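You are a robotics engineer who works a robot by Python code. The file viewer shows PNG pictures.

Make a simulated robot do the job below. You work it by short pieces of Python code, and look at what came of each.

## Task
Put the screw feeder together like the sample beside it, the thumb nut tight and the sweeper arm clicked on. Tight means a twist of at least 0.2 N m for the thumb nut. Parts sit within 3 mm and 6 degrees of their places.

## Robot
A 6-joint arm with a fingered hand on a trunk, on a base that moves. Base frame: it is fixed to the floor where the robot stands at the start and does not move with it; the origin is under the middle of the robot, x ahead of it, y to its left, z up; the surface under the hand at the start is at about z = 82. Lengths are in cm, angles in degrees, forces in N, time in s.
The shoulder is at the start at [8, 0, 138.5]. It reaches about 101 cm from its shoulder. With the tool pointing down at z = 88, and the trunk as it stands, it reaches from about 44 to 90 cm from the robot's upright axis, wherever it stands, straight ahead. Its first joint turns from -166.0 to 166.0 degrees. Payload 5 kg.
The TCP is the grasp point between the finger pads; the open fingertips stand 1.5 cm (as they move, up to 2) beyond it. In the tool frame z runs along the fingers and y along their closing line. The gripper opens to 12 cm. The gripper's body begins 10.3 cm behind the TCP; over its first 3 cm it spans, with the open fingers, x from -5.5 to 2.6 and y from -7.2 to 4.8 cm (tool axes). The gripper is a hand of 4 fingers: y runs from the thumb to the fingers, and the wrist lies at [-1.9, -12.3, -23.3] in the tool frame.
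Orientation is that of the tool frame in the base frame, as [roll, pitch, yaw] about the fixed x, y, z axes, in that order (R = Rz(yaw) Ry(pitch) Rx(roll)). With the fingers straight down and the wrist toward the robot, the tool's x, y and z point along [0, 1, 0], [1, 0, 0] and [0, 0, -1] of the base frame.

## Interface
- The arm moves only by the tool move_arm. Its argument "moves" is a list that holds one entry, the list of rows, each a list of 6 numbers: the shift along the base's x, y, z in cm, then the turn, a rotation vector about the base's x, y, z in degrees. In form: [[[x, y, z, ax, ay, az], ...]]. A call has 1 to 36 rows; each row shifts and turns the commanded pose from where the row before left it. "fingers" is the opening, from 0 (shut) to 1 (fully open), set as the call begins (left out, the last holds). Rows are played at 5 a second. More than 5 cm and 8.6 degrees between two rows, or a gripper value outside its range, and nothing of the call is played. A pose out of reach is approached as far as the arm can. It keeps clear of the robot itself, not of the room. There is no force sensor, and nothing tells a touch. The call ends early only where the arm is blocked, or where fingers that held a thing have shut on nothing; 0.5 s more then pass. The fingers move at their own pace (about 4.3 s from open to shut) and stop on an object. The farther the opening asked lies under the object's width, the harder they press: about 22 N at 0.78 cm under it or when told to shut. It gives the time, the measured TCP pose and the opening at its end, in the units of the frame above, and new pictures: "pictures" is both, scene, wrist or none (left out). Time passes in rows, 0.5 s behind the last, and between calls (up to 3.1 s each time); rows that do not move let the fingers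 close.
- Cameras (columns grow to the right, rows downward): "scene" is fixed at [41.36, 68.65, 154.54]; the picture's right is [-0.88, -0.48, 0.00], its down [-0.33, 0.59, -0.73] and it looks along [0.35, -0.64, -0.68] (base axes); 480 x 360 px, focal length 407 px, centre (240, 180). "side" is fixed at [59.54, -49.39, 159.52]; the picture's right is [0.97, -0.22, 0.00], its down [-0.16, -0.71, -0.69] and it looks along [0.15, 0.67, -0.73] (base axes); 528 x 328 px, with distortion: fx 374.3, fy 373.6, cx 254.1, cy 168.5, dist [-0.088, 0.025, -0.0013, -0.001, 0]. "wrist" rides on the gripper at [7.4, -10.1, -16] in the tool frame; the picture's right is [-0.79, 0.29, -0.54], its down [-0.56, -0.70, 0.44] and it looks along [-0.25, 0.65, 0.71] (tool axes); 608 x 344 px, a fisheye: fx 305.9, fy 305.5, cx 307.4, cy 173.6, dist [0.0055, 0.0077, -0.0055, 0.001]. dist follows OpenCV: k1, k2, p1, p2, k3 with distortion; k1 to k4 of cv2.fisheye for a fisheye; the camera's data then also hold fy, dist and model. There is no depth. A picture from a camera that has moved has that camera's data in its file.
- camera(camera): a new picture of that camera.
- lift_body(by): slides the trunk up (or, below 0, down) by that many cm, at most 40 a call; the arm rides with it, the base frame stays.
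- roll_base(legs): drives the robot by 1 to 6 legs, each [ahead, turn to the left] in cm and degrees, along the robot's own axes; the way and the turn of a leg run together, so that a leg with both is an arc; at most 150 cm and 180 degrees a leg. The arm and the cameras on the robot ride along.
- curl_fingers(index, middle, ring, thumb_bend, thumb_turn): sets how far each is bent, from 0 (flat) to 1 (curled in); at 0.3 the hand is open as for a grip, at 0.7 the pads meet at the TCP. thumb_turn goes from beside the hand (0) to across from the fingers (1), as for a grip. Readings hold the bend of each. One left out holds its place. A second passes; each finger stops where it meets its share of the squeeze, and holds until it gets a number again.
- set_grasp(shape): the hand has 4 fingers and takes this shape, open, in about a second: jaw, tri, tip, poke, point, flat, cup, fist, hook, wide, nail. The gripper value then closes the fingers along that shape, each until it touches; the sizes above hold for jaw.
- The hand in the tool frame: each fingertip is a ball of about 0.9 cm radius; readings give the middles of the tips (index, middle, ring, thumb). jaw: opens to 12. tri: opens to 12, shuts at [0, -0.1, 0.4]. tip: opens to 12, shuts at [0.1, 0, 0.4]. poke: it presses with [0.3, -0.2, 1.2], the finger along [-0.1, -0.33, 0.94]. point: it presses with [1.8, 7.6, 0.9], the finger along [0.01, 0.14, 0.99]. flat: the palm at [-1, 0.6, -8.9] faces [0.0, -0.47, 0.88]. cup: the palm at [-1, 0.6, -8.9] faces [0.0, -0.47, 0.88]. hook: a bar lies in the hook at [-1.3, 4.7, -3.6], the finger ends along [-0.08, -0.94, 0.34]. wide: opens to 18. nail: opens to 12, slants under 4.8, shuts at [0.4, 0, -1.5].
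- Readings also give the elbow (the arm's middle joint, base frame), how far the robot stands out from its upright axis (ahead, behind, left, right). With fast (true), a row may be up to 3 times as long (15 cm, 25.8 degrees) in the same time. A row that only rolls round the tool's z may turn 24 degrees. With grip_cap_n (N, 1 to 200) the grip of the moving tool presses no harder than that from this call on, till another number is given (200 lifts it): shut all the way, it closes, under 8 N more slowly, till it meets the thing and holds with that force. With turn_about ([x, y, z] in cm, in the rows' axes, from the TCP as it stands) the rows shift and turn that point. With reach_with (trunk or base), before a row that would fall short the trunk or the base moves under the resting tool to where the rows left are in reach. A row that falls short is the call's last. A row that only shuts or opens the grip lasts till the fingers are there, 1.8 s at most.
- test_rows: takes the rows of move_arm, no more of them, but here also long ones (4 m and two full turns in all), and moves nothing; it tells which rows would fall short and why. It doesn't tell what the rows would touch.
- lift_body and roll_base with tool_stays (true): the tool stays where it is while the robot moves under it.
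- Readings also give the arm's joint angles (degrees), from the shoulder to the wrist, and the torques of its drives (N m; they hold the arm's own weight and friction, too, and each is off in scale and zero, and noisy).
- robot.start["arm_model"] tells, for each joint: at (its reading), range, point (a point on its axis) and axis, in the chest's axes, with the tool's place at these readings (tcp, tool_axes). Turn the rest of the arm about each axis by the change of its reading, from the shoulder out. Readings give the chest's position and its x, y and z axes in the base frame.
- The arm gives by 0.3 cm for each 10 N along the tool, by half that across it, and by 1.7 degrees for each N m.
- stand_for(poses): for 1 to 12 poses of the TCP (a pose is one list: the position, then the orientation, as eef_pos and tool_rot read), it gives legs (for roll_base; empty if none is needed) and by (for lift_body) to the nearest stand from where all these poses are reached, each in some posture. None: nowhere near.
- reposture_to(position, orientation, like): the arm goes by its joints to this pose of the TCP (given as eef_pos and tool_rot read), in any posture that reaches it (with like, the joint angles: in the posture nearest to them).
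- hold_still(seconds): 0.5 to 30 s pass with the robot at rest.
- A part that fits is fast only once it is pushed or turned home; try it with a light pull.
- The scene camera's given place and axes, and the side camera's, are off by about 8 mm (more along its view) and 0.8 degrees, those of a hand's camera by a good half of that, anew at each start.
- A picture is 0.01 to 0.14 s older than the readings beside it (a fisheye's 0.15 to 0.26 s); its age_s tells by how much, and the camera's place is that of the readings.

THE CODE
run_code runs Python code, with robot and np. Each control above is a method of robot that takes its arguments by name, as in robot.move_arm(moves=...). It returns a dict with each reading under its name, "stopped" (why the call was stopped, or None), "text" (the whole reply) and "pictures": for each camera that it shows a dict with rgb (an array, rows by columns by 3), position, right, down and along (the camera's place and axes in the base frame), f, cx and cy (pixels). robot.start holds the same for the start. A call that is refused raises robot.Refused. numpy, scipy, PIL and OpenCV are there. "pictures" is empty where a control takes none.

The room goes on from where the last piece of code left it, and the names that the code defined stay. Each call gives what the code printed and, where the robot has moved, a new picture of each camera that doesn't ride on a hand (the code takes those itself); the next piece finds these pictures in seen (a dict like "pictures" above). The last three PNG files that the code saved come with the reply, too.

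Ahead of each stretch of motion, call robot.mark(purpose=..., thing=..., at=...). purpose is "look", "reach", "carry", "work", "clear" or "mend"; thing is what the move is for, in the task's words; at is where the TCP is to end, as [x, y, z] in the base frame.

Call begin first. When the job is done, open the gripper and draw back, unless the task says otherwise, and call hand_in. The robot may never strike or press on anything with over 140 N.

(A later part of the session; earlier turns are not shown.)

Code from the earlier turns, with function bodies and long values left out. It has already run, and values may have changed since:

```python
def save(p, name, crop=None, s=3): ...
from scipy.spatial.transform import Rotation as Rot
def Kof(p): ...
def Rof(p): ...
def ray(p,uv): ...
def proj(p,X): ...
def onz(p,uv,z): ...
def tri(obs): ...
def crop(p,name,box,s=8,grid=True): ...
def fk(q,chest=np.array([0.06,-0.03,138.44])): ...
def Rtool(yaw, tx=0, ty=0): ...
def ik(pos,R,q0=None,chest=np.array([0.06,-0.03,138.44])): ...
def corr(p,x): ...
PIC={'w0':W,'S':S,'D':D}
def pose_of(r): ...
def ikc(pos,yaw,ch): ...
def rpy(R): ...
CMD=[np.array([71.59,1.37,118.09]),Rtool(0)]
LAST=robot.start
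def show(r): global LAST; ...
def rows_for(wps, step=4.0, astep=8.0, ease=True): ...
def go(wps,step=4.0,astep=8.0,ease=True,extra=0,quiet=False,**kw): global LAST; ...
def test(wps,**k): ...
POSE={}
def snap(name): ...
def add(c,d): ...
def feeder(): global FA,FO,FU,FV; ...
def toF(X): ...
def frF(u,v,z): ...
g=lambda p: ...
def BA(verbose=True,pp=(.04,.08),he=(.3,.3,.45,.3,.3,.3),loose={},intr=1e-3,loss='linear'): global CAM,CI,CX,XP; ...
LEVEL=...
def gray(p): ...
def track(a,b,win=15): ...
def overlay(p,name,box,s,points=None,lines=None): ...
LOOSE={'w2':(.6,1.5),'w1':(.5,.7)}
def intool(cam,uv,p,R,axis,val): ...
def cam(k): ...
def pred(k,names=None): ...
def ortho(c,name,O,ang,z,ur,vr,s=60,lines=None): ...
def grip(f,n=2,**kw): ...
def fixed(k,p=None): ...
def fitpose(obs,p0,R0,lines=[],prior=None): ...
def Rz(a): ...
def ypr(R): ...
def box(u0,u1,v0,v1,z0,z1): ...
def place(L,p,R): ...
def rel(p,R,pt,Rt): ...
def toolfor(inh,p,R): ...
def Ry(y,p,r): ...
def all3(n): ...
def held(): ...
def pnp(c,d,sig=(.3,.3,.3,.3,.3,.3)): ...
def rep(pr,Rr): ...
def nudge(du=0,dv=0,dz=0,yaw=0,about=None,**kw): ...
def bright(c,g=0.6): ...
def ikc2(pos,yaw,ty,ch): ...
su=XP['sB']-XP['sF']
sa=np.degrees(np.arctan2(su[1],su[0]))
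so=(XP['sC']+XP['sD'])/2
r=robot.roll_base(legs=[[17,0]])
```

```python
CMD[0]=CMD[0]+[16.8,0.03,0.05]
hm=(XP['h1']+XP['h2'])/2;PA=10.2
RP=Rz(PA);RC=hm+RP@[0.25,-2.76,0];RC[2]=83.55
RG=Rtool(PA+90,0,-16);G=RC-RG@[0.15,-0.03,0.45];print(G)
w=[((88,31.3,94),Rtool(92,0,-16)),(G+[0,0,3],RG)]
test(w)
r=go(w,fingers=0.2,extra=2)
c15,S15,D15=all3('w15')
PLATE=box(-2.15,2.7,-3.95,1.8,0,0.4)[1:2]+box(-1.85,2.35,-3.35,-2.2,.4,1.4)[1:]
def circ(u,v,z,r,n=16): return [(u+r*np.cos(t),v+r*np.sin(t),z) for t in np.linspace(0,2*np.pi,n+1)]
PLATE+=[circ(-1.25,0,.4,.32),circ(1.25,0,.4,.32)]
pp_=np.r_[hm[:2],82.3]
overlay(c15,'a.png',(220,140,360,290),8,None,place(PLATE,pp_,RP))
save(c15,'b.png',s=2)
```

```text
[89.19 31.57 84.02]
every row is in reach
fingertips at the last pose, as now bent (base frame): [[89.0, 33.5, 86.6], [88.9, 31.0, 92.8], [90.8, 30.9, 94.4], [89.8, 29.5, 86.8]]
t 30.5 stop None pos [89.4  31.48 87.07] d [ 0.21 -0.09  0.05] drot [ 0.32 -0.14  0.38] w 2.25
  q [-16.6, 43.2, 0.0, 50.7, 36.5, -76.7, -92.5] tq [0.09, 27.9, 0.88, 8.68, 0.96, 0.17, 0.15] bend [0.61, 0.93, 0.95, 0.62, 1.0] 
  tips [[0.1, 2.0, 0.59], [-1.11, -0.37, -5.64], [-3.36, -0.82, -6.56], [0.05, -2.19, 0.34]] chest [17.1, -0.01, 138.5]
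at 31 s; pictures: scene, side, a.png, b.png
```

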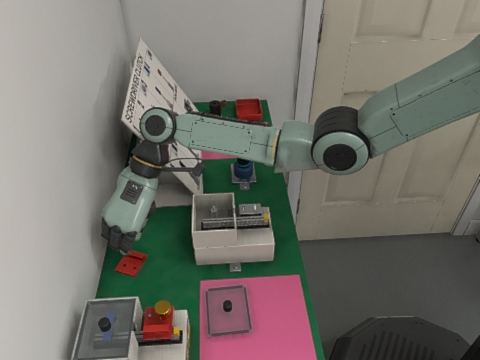

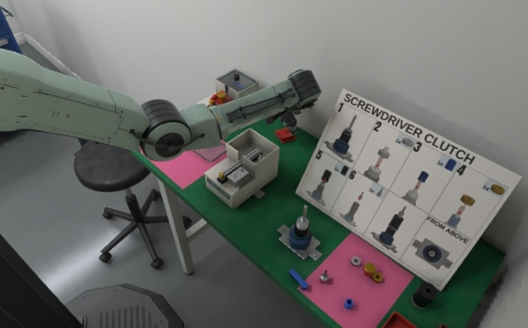

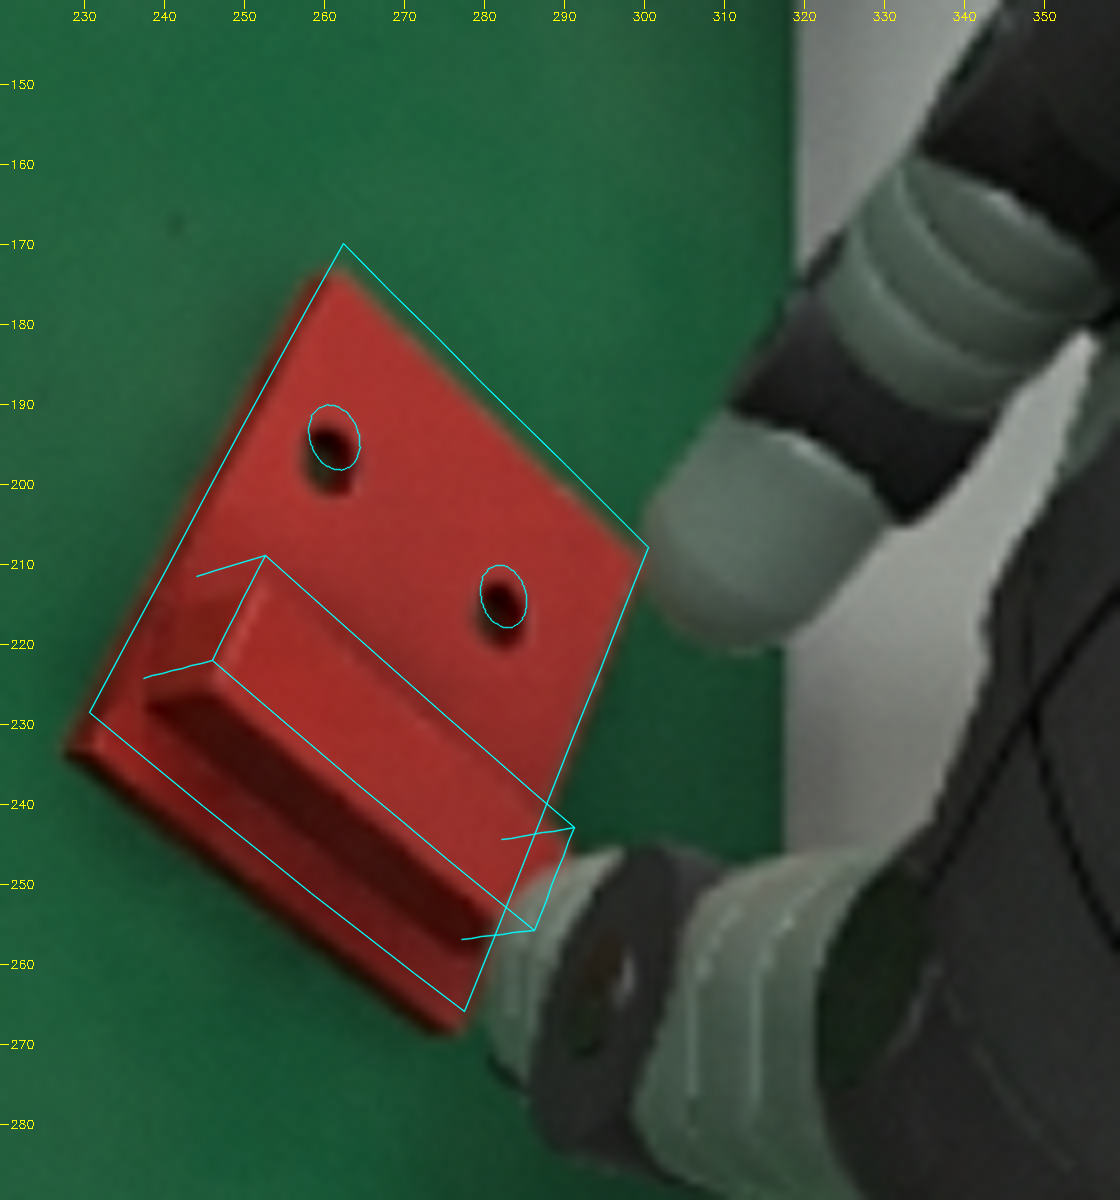

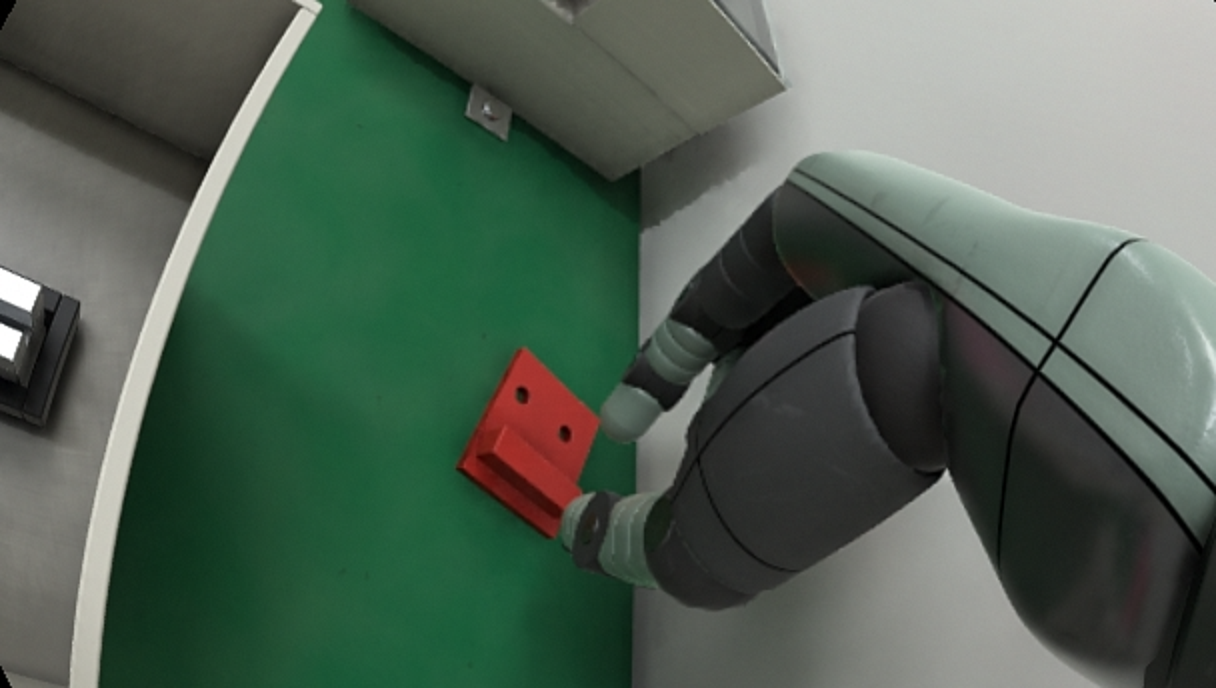

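```python
obs=[(c15,(-1.25,0,.4),(260.5,196.9),.5),(c15,(1.25,0,.4),(282,216.2),.5),(c15,(-2.15,1.8,.4),(262.5,172.7),1),(c15,(-2.15,-4,.4),(230.5,232.3),1),(c15,(2.7,-4,.4),(277.3,268.5),1),(c15,(-1.85,-3.35,1.4),(245.5,225.3),1),(c15,(-1.85,-2.2,1.4),(252.7,211.7),1)]
pp_,RP=fitpose(obs,np.r_[hm[:2],82.27],Rz(PA),prior=[1,1,.1,.003,.003,1]);print(pp_,ypr(RP))
print(proj(c15,[XP['A'],XP['chBL'],XP['chBR'],XP['sB']]))
RC=pp_+RP@[0.25,-2.77,1.25];G=RC-RG@[0.15,-0.05,0.45];p,R=pose_of(LAST);print(G)
r=go([(G-(p-CMD[0])*0.7,RG)],step=1.0,extra=2)
c16,S16,D16=all3('w16')
overlay(c16,'a.png',(240,140,380,290),8,None,place(PLATE,pp_,RP))
crop(S16,'b.png',(95,215,165,285),12)
```

```text
res [ 0.61 -0.35  0.16  0.15 -0.77 -0.36 -0.29  0.08 -0.06  0.39  0.23 -0.07
 -0.42  0.27  0.13 -0.13 -0.37 -0.03  0.01  0.01]
[88.57 34.08 82.23] [10.67  0.   -0.01]
[[162.89  -4.23]
 [ 42.16 144.28]
 [ 21.14 200.38]
 [393.38  41.72]]
[89.34 31.46 83.96]
t 32.4 stop None pos [89.45 31.43 84.1 ] d [ 0.26 -0.09  0.17] drot [ 0.41 -0.13  0.31] w 2.47
  q [-16.5, 43.7, 0.0, 44.7, 37.4, -72.3, -95.9] tq [-0.55, 28.11, 1.11, 7.91, 0.95, 0.02, 0.09] bend [0.62, 0.93, 0.95, 0.62, 1.0] 
  tips [[0.08, 2.12, 0.54], [-1.11, -0.37, -5.64], [-3.36, -0.82, -6.56], [0.05, -2.19, 0.34]] chest [17.1, -0.02, 138.5]
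at 32 s; pictures: scene, side, a.png, b.png
```

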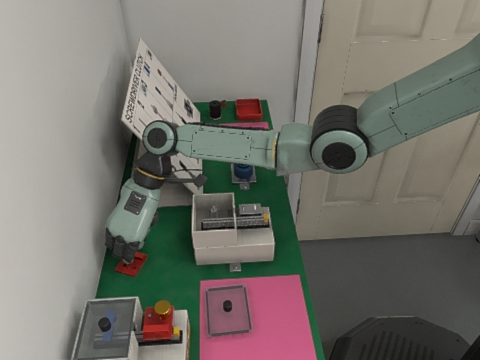

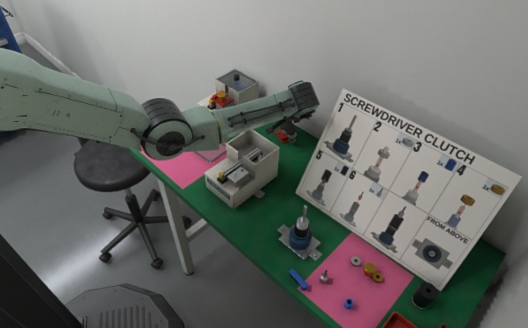

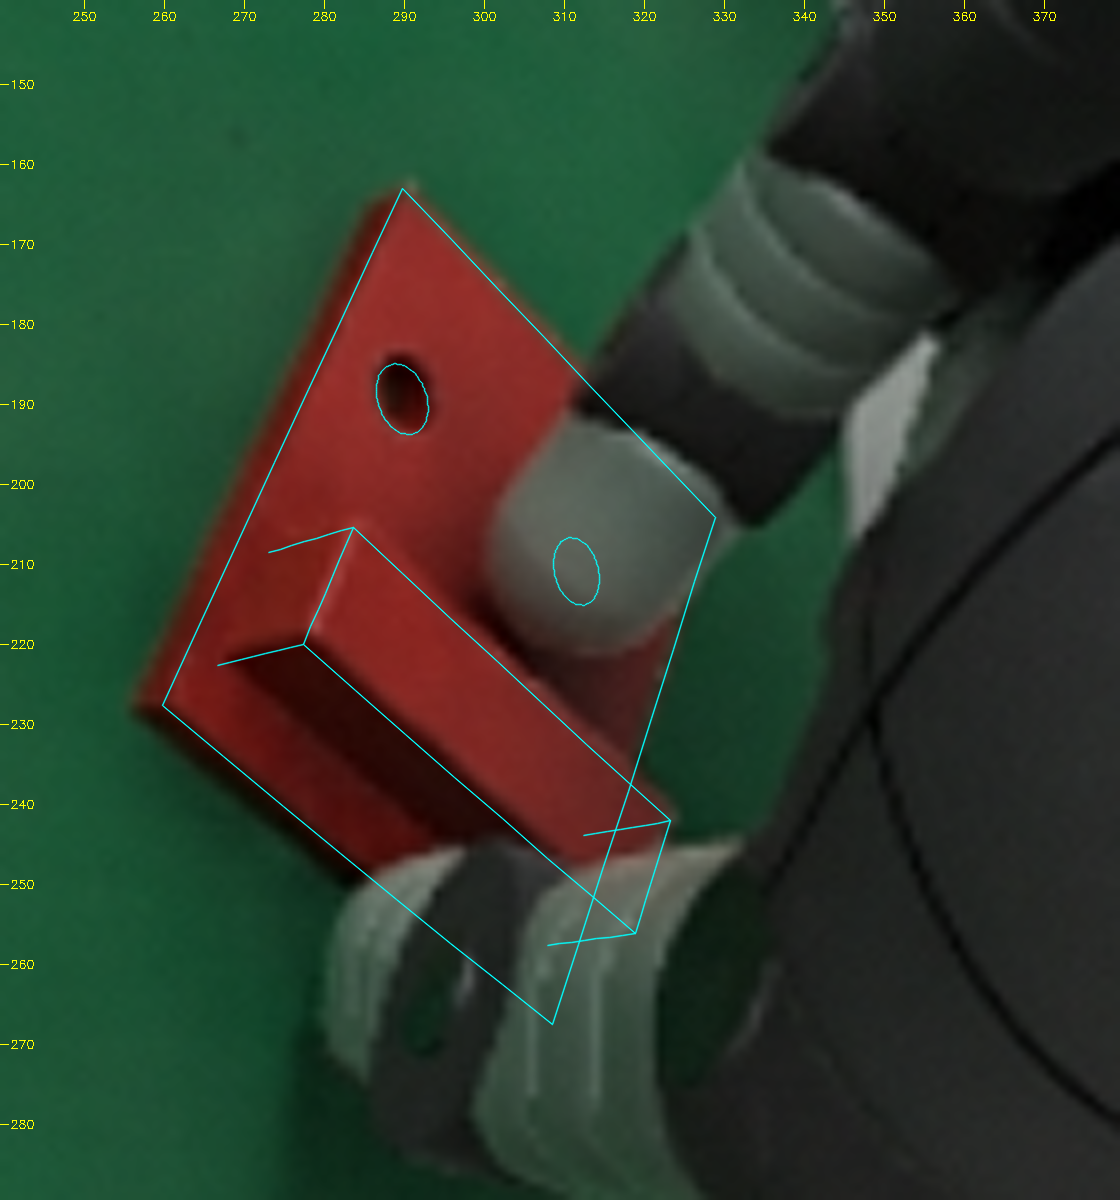

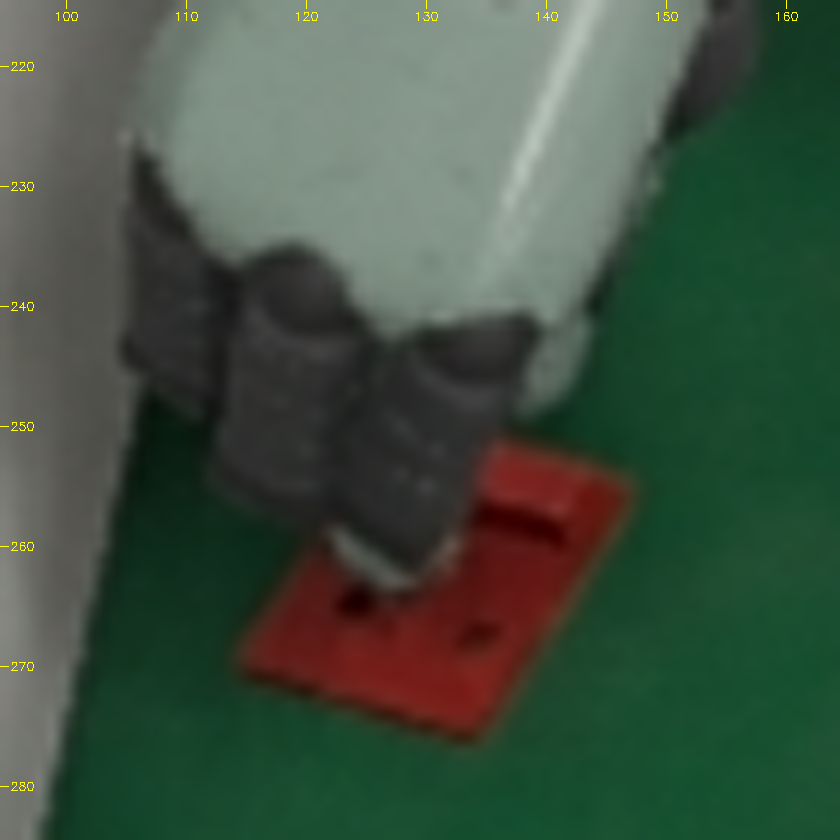

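```python
RG2=RG@Rot.from_euler('x',-3,degrees=True).as_matrix()
r=go([(CMD[0]+[-0.05,0,-0.3],RG2)],fingers=0.16)
r=grip(0,3)
c17,S17,D17=all3('w17')
overlay(c17,'a.png',(240,140,380,290),8,None,place(PLATE,pp_,RP))
```

```text
t 33.0 stop None pos [89.28 31.61 83.93] d [0.14 0.09 0.3 ] drot [ 0.4  -0.03 -0.09] w 2.19
  q [-15.5, 44.1, 0.0, 42.3, 41.4, -71.5, -98.8] tq [0.47, 25.6, 0.55, 6.58, 0.52, 0.04, -0.03] bend [0.69, 0.95, 0.97, 0.63, 1.0] 
  tips [[0.19, 1.39, 0.32], [-1.11, -0.49, -5.93], [-3.36, -0.88, -6.88], [0.12, -1.44, 0.24]] chest [17.06, -0.03, 138.5]
t 34.0 stop None pos [89.37 31.52 83.97] d [ 0.23 -0.    0.34] drot [ 0.6  -0.1  -0.33] w 1.49
  q [-15.5, 44.0, 0.0, 42.7, 41.3, -71.6, -98.5] tq [-0.66, 24.26, 0.68, 6.04, 0.39, -0.53, 0.08] bend [0.69, 1.0, 1.0, 0.66, 1.0] 
  tips [[0.4, 1.13, 0.44], [-1.12, -0.27, -6.88], [-3.33, -0.57, -7.71], [0.25, -1.22, 0.21]] chest [17.08, -0.03, 138.5]
at 34 s; pictures: scene, side, a.png
```

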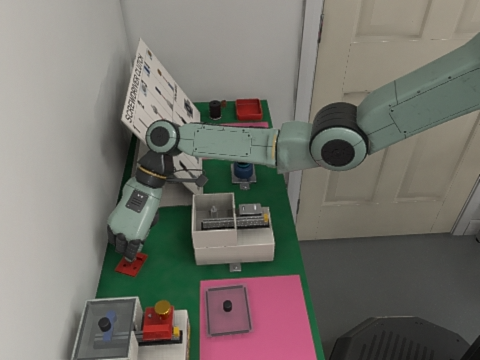

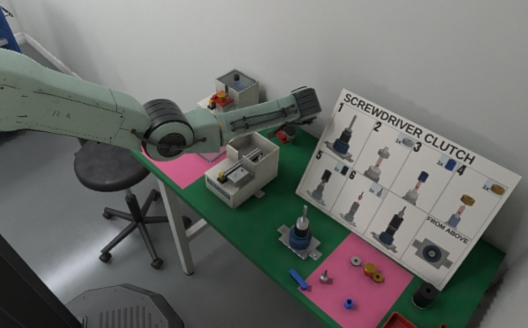

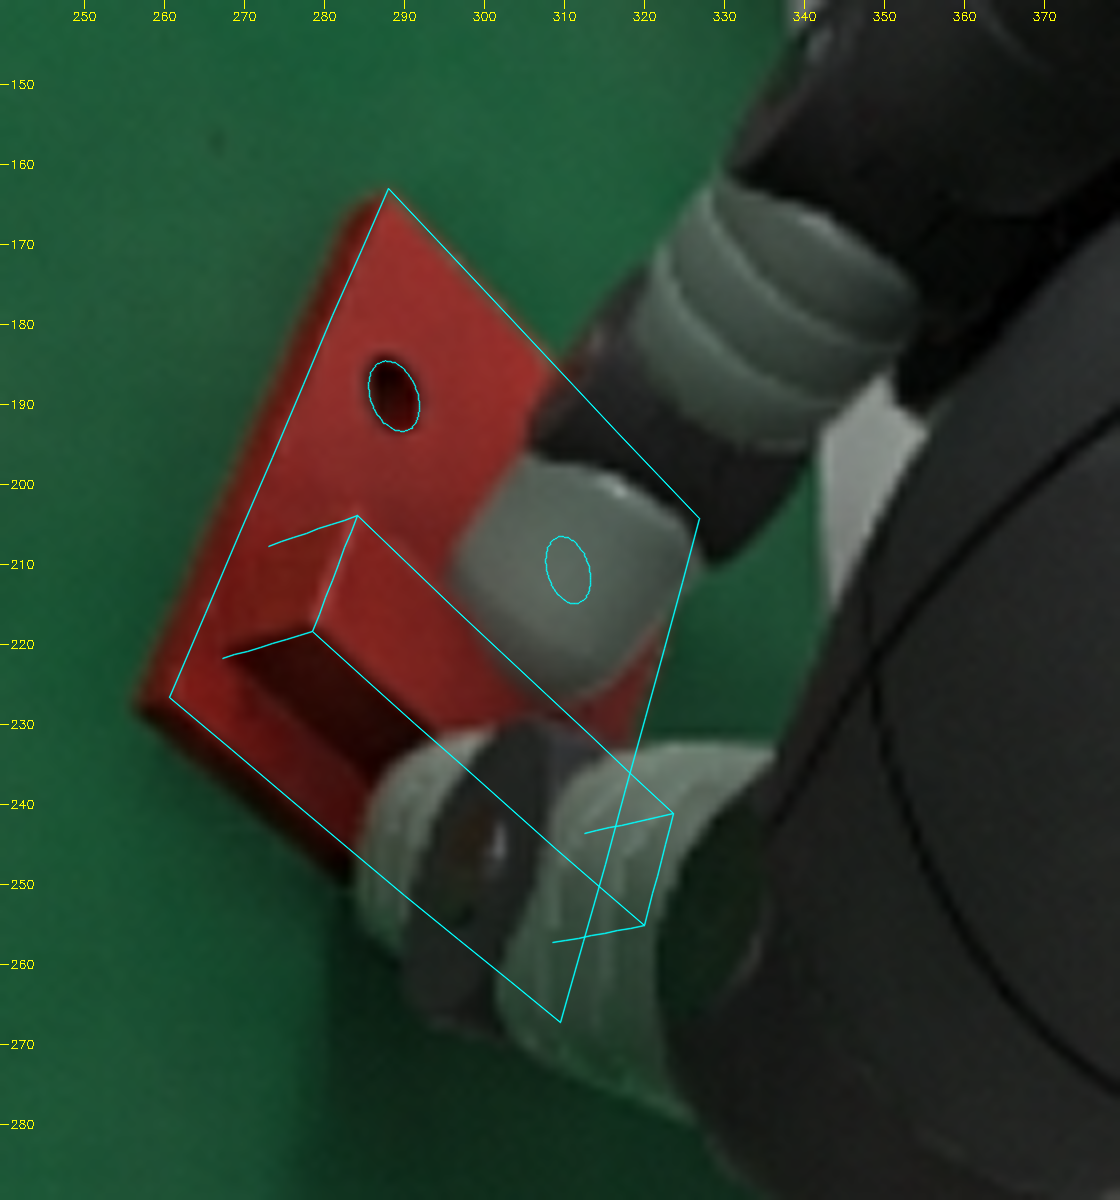

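```python
robot.mark(purpose='carry',thing='red plate',at=frF(-3.45,0,92.2).tolist())
r=go([(CMD[0]+[0,0,2.6],CMD[1])],step=0.9,extra=1)
c18,S18,D18=all3('w18')
inh=rel(pp_,RP,*POSE['w17'][0])
overlay(c18,'a.png',(240,140,380,290),8,None,place(PLATE,*held()))
```

```text
t 35.5 stop stopped in row 5: the held thing left the tool; the commanded pose is now the measured one pos [89.31 31.49 86.32] d [ 0.17 -0.03  0.09] drot [ 0.27  0.15 -0.12] w 0.03
  q [-15.5, 43.2, 0.0, 48.2, 40.2, -75.4, -95.4] tq [-0.57, 29.07, 0.63, 8.57, 1.17, 0.26, 0.06] bend [0.68, 0.93, 0.95, 0.7, 1.0] 
  tips [[0.24, 1.02, 0.5], [-1.2, -0.35, -5.62], [-3.26, -0.75, -6.47], [0.04, -0.97, 0.29]] chest [17.13, 0.0, 138.49]
time_s: 35.5
eef_pos: [89.31, 31.49, 86.32]
tool_rot: [176.7, 15.9, -170.0]
width: 0.03
shape: tip
bend: [0.68, 0.93, 0.95, 0.7, 1.0]
fingertips: [[0.24, 1.02, 0.5], [-1.2, -0.35, -5.62], [-3.26, -0.75, -6.47], [0.04, -0.97, 0.29]]
joint angles: [-15.5, 43.2, 0.0, 48.2, 40.2, -75.4, -95.4]
joint torques: [-0.57, 29.07, 0.63, 8.57, 1.17, 0.26, 0.06]
elbow: [54.41, 8.0, 111.5]
joints allow a turn about the tool's z of: [180.0, -20.0]
trunk travel left (down, up): [-66.5, 17.5]
robot x, y, heading: [16.91, 0.3, -0.2]
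stands out: [75.9, 29.6, 36.4, 33.8]
chest position: [17.13, 0.0, 138.49]
chest axes: [[1.0, -0.0001, -0.0001], [0.0001, 1.0, -0.0001], [0.0001, 0.0001, 1.0]]
stopped in row 5: the held thing left the tool; the commanded pose is now the measured one
at 36 s; pictures: scene, side, a.png
```

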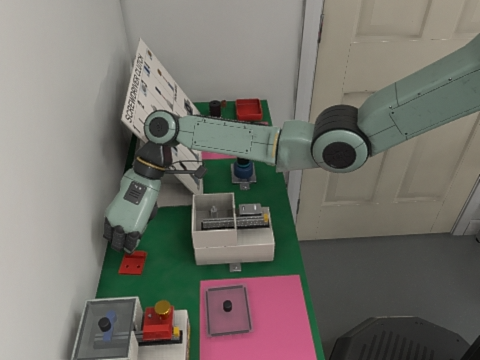

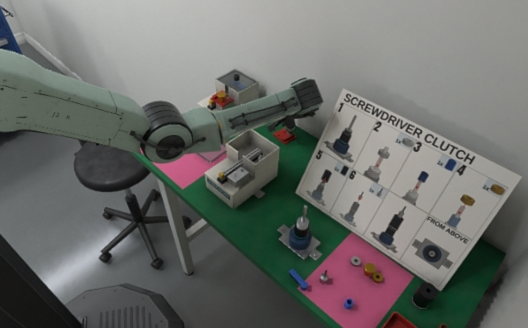

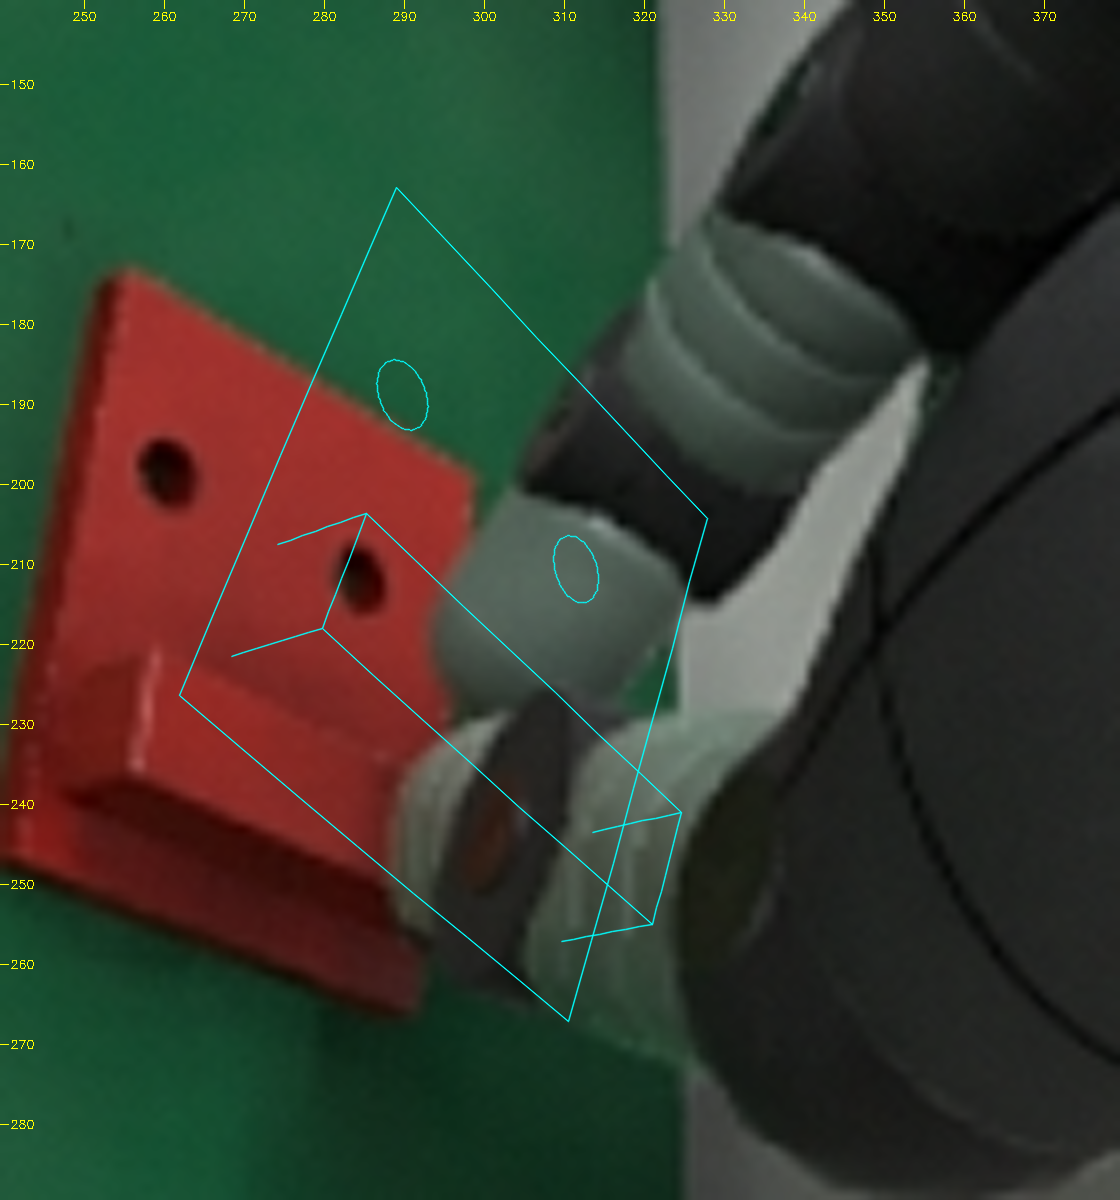

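```python
CMD[0],CMD[1]=pose_of(LAST)
crop(S18,'a.png',(110,240,160,285),16)
obs=[(c18,(-1.25,0,.4),(260.3,198.6),.5),(c18,(1.25,0,.4),(284.3,211.8),.5),(c18,(-2.15,1.8,.4),(255.5,172.3),1),(c18,(2.7,1.8,.4),(299,198.5),1),(c18,(2.7,-4,.4),(292,266.5),1),(c18,(-1.85,-3.35,1.4),(256,236.5),1),(c18,(-1.85,-2.2,1.4),(259,220.5),1)]
pp_,RP=fitpose(obs,np.r_[pp_[:2],82.24],Rz(25),prior=[3,3,.05,.003,.003,1]);print(pp_,ypr(RP))
print(pp_+RP@[0.25,-2.77,1.25])
overlay(S18,'a.png',(110,240,160,285),16,None,place(PLATE,pp_,RP))
```

```text
res [ 0.05  0.1   0.3  -0.15 -0.43 -0.02  0.13  0.33  0.36 -0.04 -0.08  0.
 -0.5  -0.16 -0.19 -0.11 -0.08 -0.03  0.13  0.02]
[88.01 33.76 82.24] [26.36  0.02  0.  ]
[89.46 31.38 83.49]
at 36 s; pictures: a.png
```

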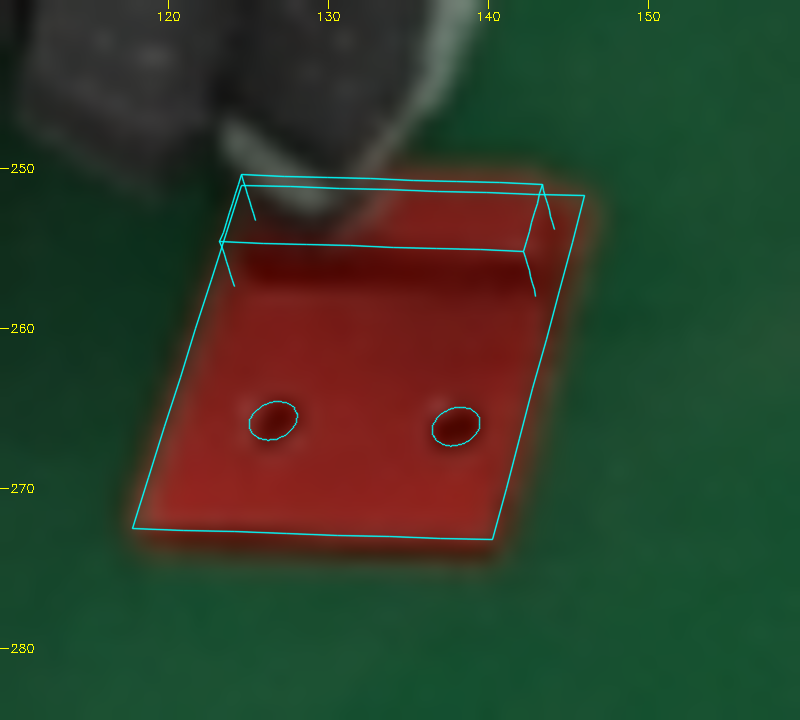

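```python
RG=Rtool(103,0,-16)@Rot.from_euler('x',-3,degrees=True).as_matrix()
G=np.array([89.46,31.38,83.4])-RG@[0.2,-0.05,0.4]
robot.mark(purpose='mend',thing='red plate',at=[86.5,31.8,83.85])
r=go([(np.r_[G[:2],85.3],RG)],step=0.3,fingers=0.2,grip_cap_n=6)
r=go([(G,RG)],step=0.7)
r=grip(0,1)
c19,S19,D19=all3('w19')
overlay(c19,'a.png',(240,140,380,290),6,None,place(PLATE,pp_,RP))
```

```text
t 36.8 stop None pos [89.44 31.31 85.29] d [-0.09 -0.12 -0.01] drot [ 0.12 -0.08  0.03] w 2.36
  q [-15.2, 45.5, 0.0, 42.2, 41.1, -74.6, -100.3] tq [0.03, 29.56, 0.65, 8.35, 1.23, 0.01, 0.03] bend [0.62, 0.93, 0.95, 0.63, 1.0] 
  tips [[0.18, 2.08, 0.5], [-1.2, -0.35, -5.62], [-3.26, -0.75, -6.47], [0.03, -2.23, 0.4]] chest [17.12, 0.02, 138.5]
t 38.1 stop None pos [89.61 31.38 84.01] d [ 0.08 -0.05  0.17] drot [ 0.14 -0.17 -0.07] w 2.22
  q [-15.2, 46.5, 0.0, 38.0, 42.0, -72.1, -102.7] tq [0.0, 26.74, 1.11, 7.2, 0.81, 0.09, 0.0] bend [0.62, 0.93, 0.95, 0.63, 1.0] 
  tips [[0.05, 1.94, 0.5], [-1.2, -0.35, -5.62], [-3.26, -0.75, -6.47], [0.03, -2.23, 0.4]] chest [17.05, -0.04, 138.5]
t 39.6 stop None pos [89.6  31.48 84.19] d [0.07 0.05 0.35] drot [ 0.35 -0.23  0.08] w 0.35
  q [-15.2, 46.5, 0.0, 38.2, 42.1, -72.2, -102.6] tq [1.01, 25.23, 0.81, 6.81, 0.29, -0.2, 0.0] bend [0.66, 0.96, 0.98, 0.68, 1.0] 
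  tips [[0.23, 1.19, 0.62], [-1.04, -0.46, -6.14], [-3.33, -0.8, -6.99], [0.01, -1.43, 0.45]] chest [17.07, -0.04, 138.5]
at 40 s; pictures: scene, side, a.png
```

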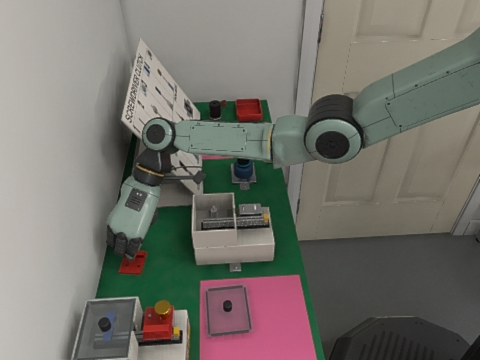

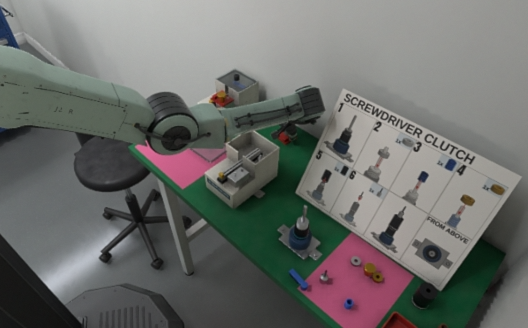

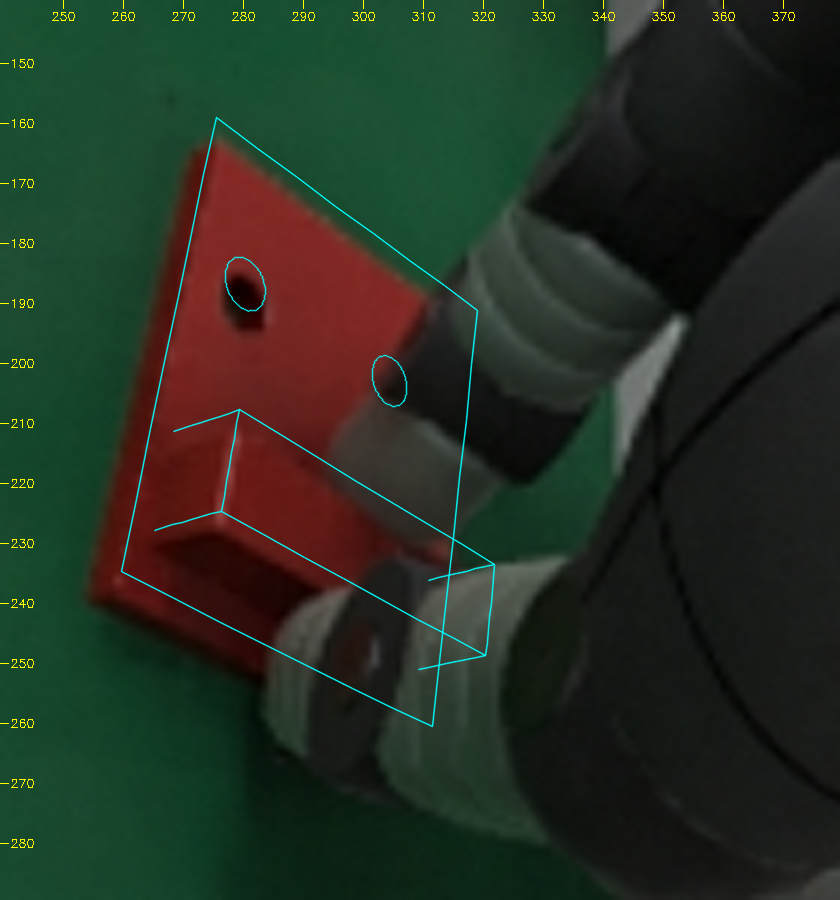

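```python
RX3=Rot.from_euler('x',-3,degrees=True).as_matrix()
r=go([(CMD[0]+[-0.15,0,0.25],Rtool(99,0,-16)@RX3),((88,31.6,84.08),Rtool(70,0,-12)@RX3),((86.5,31.8,84.05),Rtool(35,0,0)@RX3)],astep=6,extra=2)
c20,S20,D20=all3('w20')
crop(c20,'a.png',(230,140,380,290),7)
crop(S20,'b.png',(105,225,185,295),12)
```

```text
t 42.7 stop None pos [86.49 31.81 84.08] d [-0.01  0.01  0.03] drot [ 0.01 -0.36  0.  ] w 0.44
  q [-23.6, 27.2, 0.0, 73.6, 8.2, -61.4, -12.8] tq [0.09, 24.35, 0.48, 9.44, 0.12, 1.19, 0.09] bend [0.65, 0.97, 0.99, 0.68, 1.0] 
  tips [[0.2, 1.28, 0.57], [-1.09, -0.42, -6.44], [-3.28, -0.64, -7.26], [0.13, -1.36, 0.37]] chest [17.12, -0.01, 138.49]
at 43 s; pictures: scene, side, a.png, b.png
```

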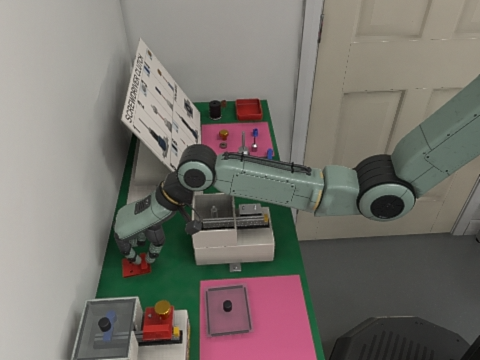

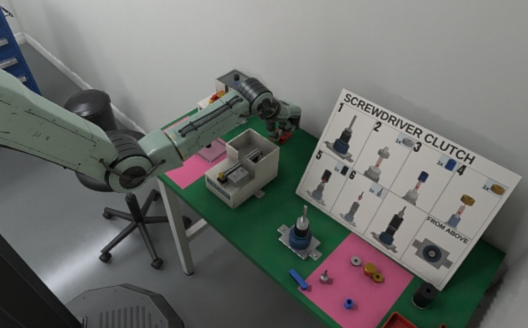

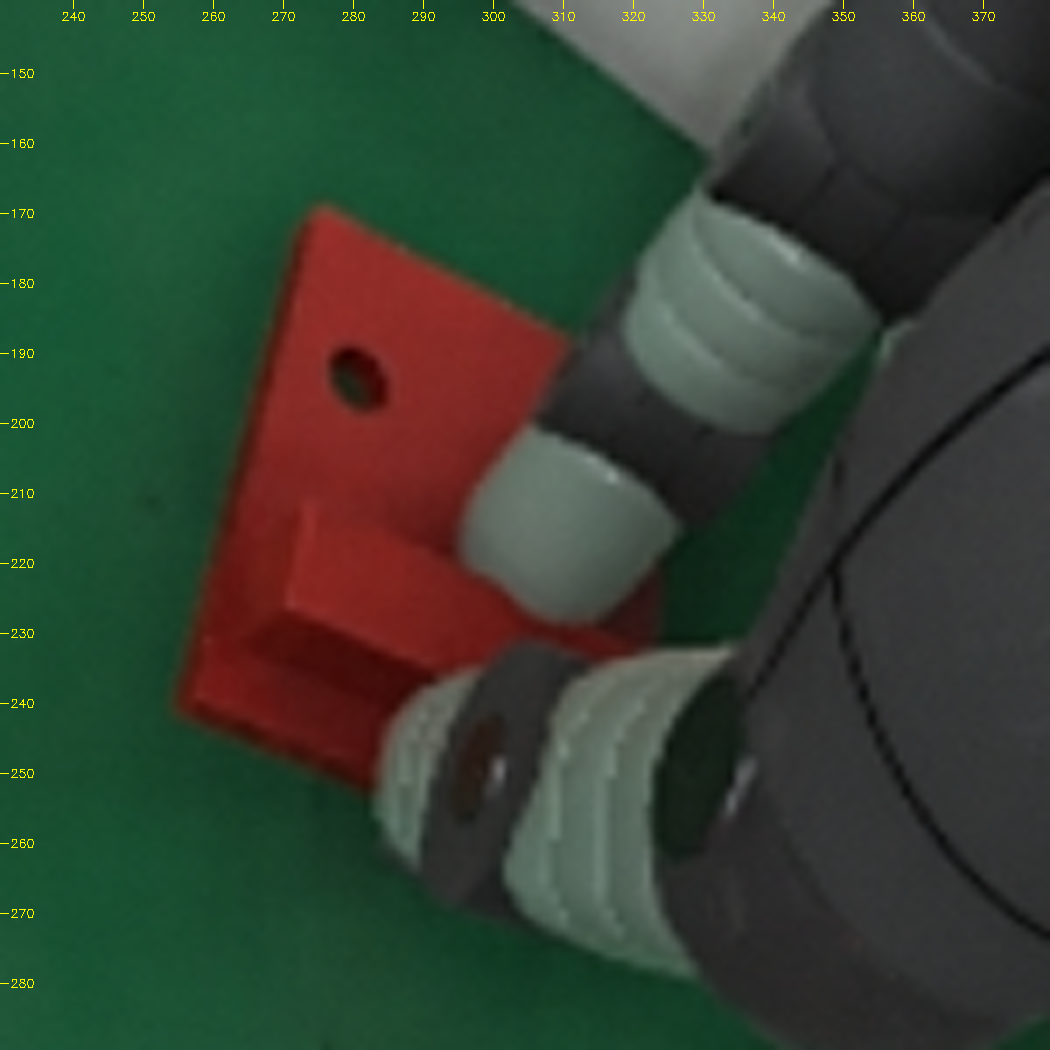

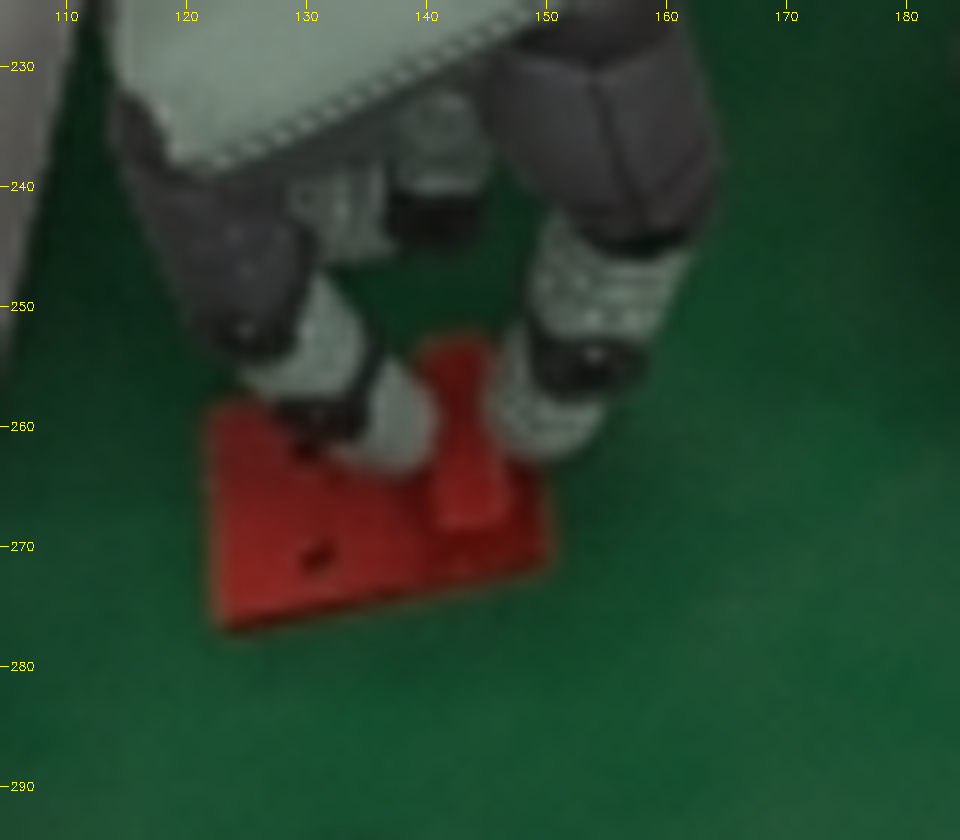

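```python
r=grip(0.18,1)
r=go([((86.3,31.7,85.8),Rtool(50))],astep=6)
r=robot.set_grasp(shape='nail');show(r)
r=robot.move_arm(moves=[[[0.]*6]*10],fingers=0.2,grip_cap_n=10);show(r)
c21,S21,D21=all3('w21')
crop(c21,'a.png',(220,130,400,290),7)
crop(S21,'b.png',(105,215,185,285),12)
```

```text
t 44.4 stop None pos [86.51 31.8  84.08] d [0.01 0.   0.03] drot [-0.02 -0.14  0.2 ] w 2.04
  q [-23.6, 27.2, 0.0, 73.6, 8.2, -61.4, -12.9] tq [0.1, 24.03, 0.67, 9.68, 0.17, 1.2, 0.05] bend [0.62, 0.94, 0.95, 0.63, 1.0] 
  tips [[0.1, 2.03, 0.51], [-1.13, -0.38, -5.72], [-3.28, -0.92, -6.54], [0.02, -2.13, 0.38]] chest [17.12, 0.0, 138.49]
t 45.7 stop None pos [86.33 31.76 85.77] d [ 0.03  0.06 -0.03] drot [ 0.17 -0.27  0.1 ] w 2.04
  q [-20.8, 31.6, 0.0, 70.2, 18.4, -69.3, -30.9] tq [-0.84, 25.01, 1.02, 8.92, 0.53, 0.76, 0.05] bend [0.62, 0.93, 0.95, 0.63, 1.0] 
  tips [[0.1, 2.03, 0.51], [-1.13, -0.43, -5.57], [-3.28, -0.92, -6.54], [0.02, -2.13, 0.38]] chest [17.12, -0.01, 138.5]
t 46.6 stop None pos [86.31 31.75 85.75] d [ 0.01  0.05 -0.05] drot [ 0.17 -0.27  0.  ] w 11.7
  q [-20.9, 31.6, 0.0, 70.3, 18.4, -69.3, -30.8] tq [-0.2, 25.71, 1.13, 9.36, 0.5, 0.92, 0.1] bend [0.3, 0.93, 0.95, 0.31, 0.97] 
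  tips [[0.04, 6.7, 0.43], [-1.13, -0.43, -5.57], [-3.28, -0.92, -6.54], [0.02, -6.78, 0.28]] chest [17.13, 0.0, 138.49]
t 50.8 stop None pos [86.31 31.75 85.75] d [ 0.01  0.05 -0.05] drot [ 0.17 -0.27  0.  ] w 2.46
  q [-20.9, 31.6, 0.0, 70.3, 18.4, -69.3, -30.8] tq [0.46, 25.89, 0.64, 8.57, 0.57, 0.98, 0.01] bend [0.72, 0.93, 0.95, 0.48, 1.0] 
  tips [[0.35, 2.14, -1.57], [-1.19, -0.37, -5.64], [-3.33, -0.91, -6.53], [0.32, -2.13, -1.68]] chest [17.12, 0.0, 138.49]
at 51 s; pictures: scene, side, a.png, b.png
```

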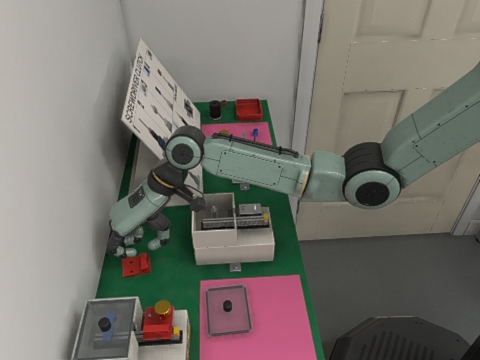

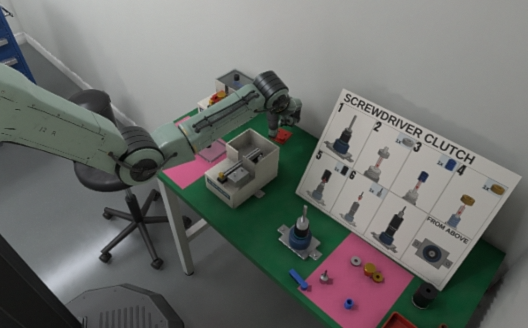

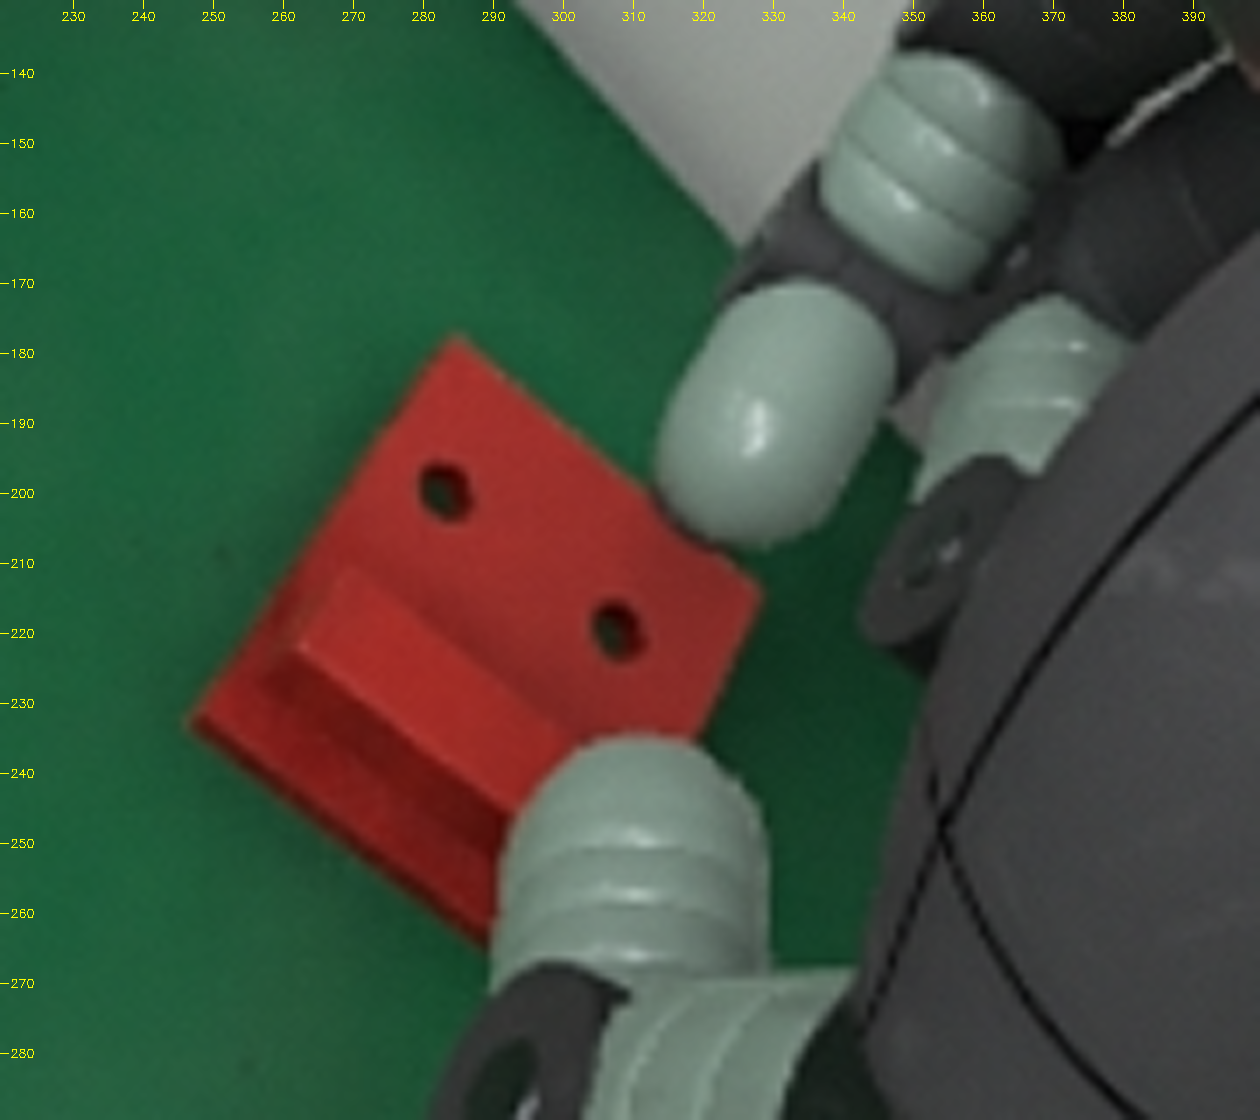

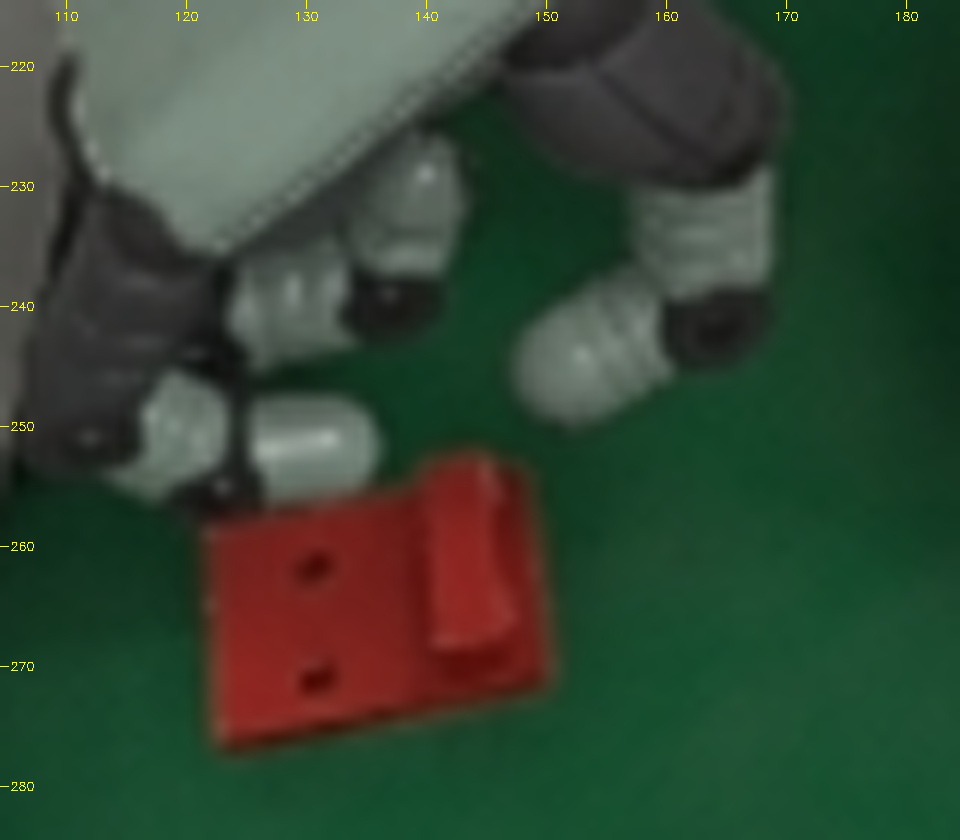

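```python
def avg(camname,n=8):
    ims=[robot.camera(camera=camname)['pictures'][camname] for i in range(n)]
    return np.mean([np.asarray(p['rgb'],float) for p in ims],0).astype(np.uint8)
c21['rgb']=avg('wrist');S21['rgb']=avg('scene');D21['rgb']=avg('side')
obs=[(c21,(-1.25,0,.4),(283,199.7),.5),(c21,(1.25,0,.4),(307.7,219.6),.5),(c21,(-2.15,1.8,.4),(285,177),1),(c21,(2.7,1.8,.4),(328.7,213.5),1),(c21,(-2.15,-4,.4),(248,231),1),(c21,(-1.85,-3.35,1.4),(261.8,221.8),1),(c21,(-1.85,-2.2,1.4),(269,210),1)]
pp_,RP=fitpose(obs,np.r_[pp_[:2],82.24],Rz(-40),prior=[3,3,.05,.003,.003,1]);print(pp_,ypr(RP))
print(pp_+RP@[0.25,-2.77,1.25])
p,R=pose_of(LAST);t=np.array(LAST['fingertips'])
overlay(bright(c21,.8),'a.png',(300,165,360,225),16,{'c':proj(c21,p+R@t[0]),'n':proj(c21,p+R@(t[0]+[0,-.9,1.1])),'m':proj(c21,p+R@(t[0]+[0,-.5,1.1])),'b':proj(c21,p+R@(t[0]+[0,0,1.1]))})
crop(bright(D21),'b.png',(255,100,315,150),16)
crop(bright(PIC['w5']),'c.png',(270,235,310,285),16)
```

```text
res [ 0.12 -0.5  -0.15 -0.19 -0.72 -0.1   0.39  0.89 -0.24 -0.09  0.    0.41
  0.64  0.21  0.06  0.1  -0.07 -0.03 -0.04 -0.12]
[88.2  34.06 82.24] [-46.99  -0.01   0.  ]
[86.35 31.99 83.49]
at 51 s; pictures: a.png, b.png, c.png
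```

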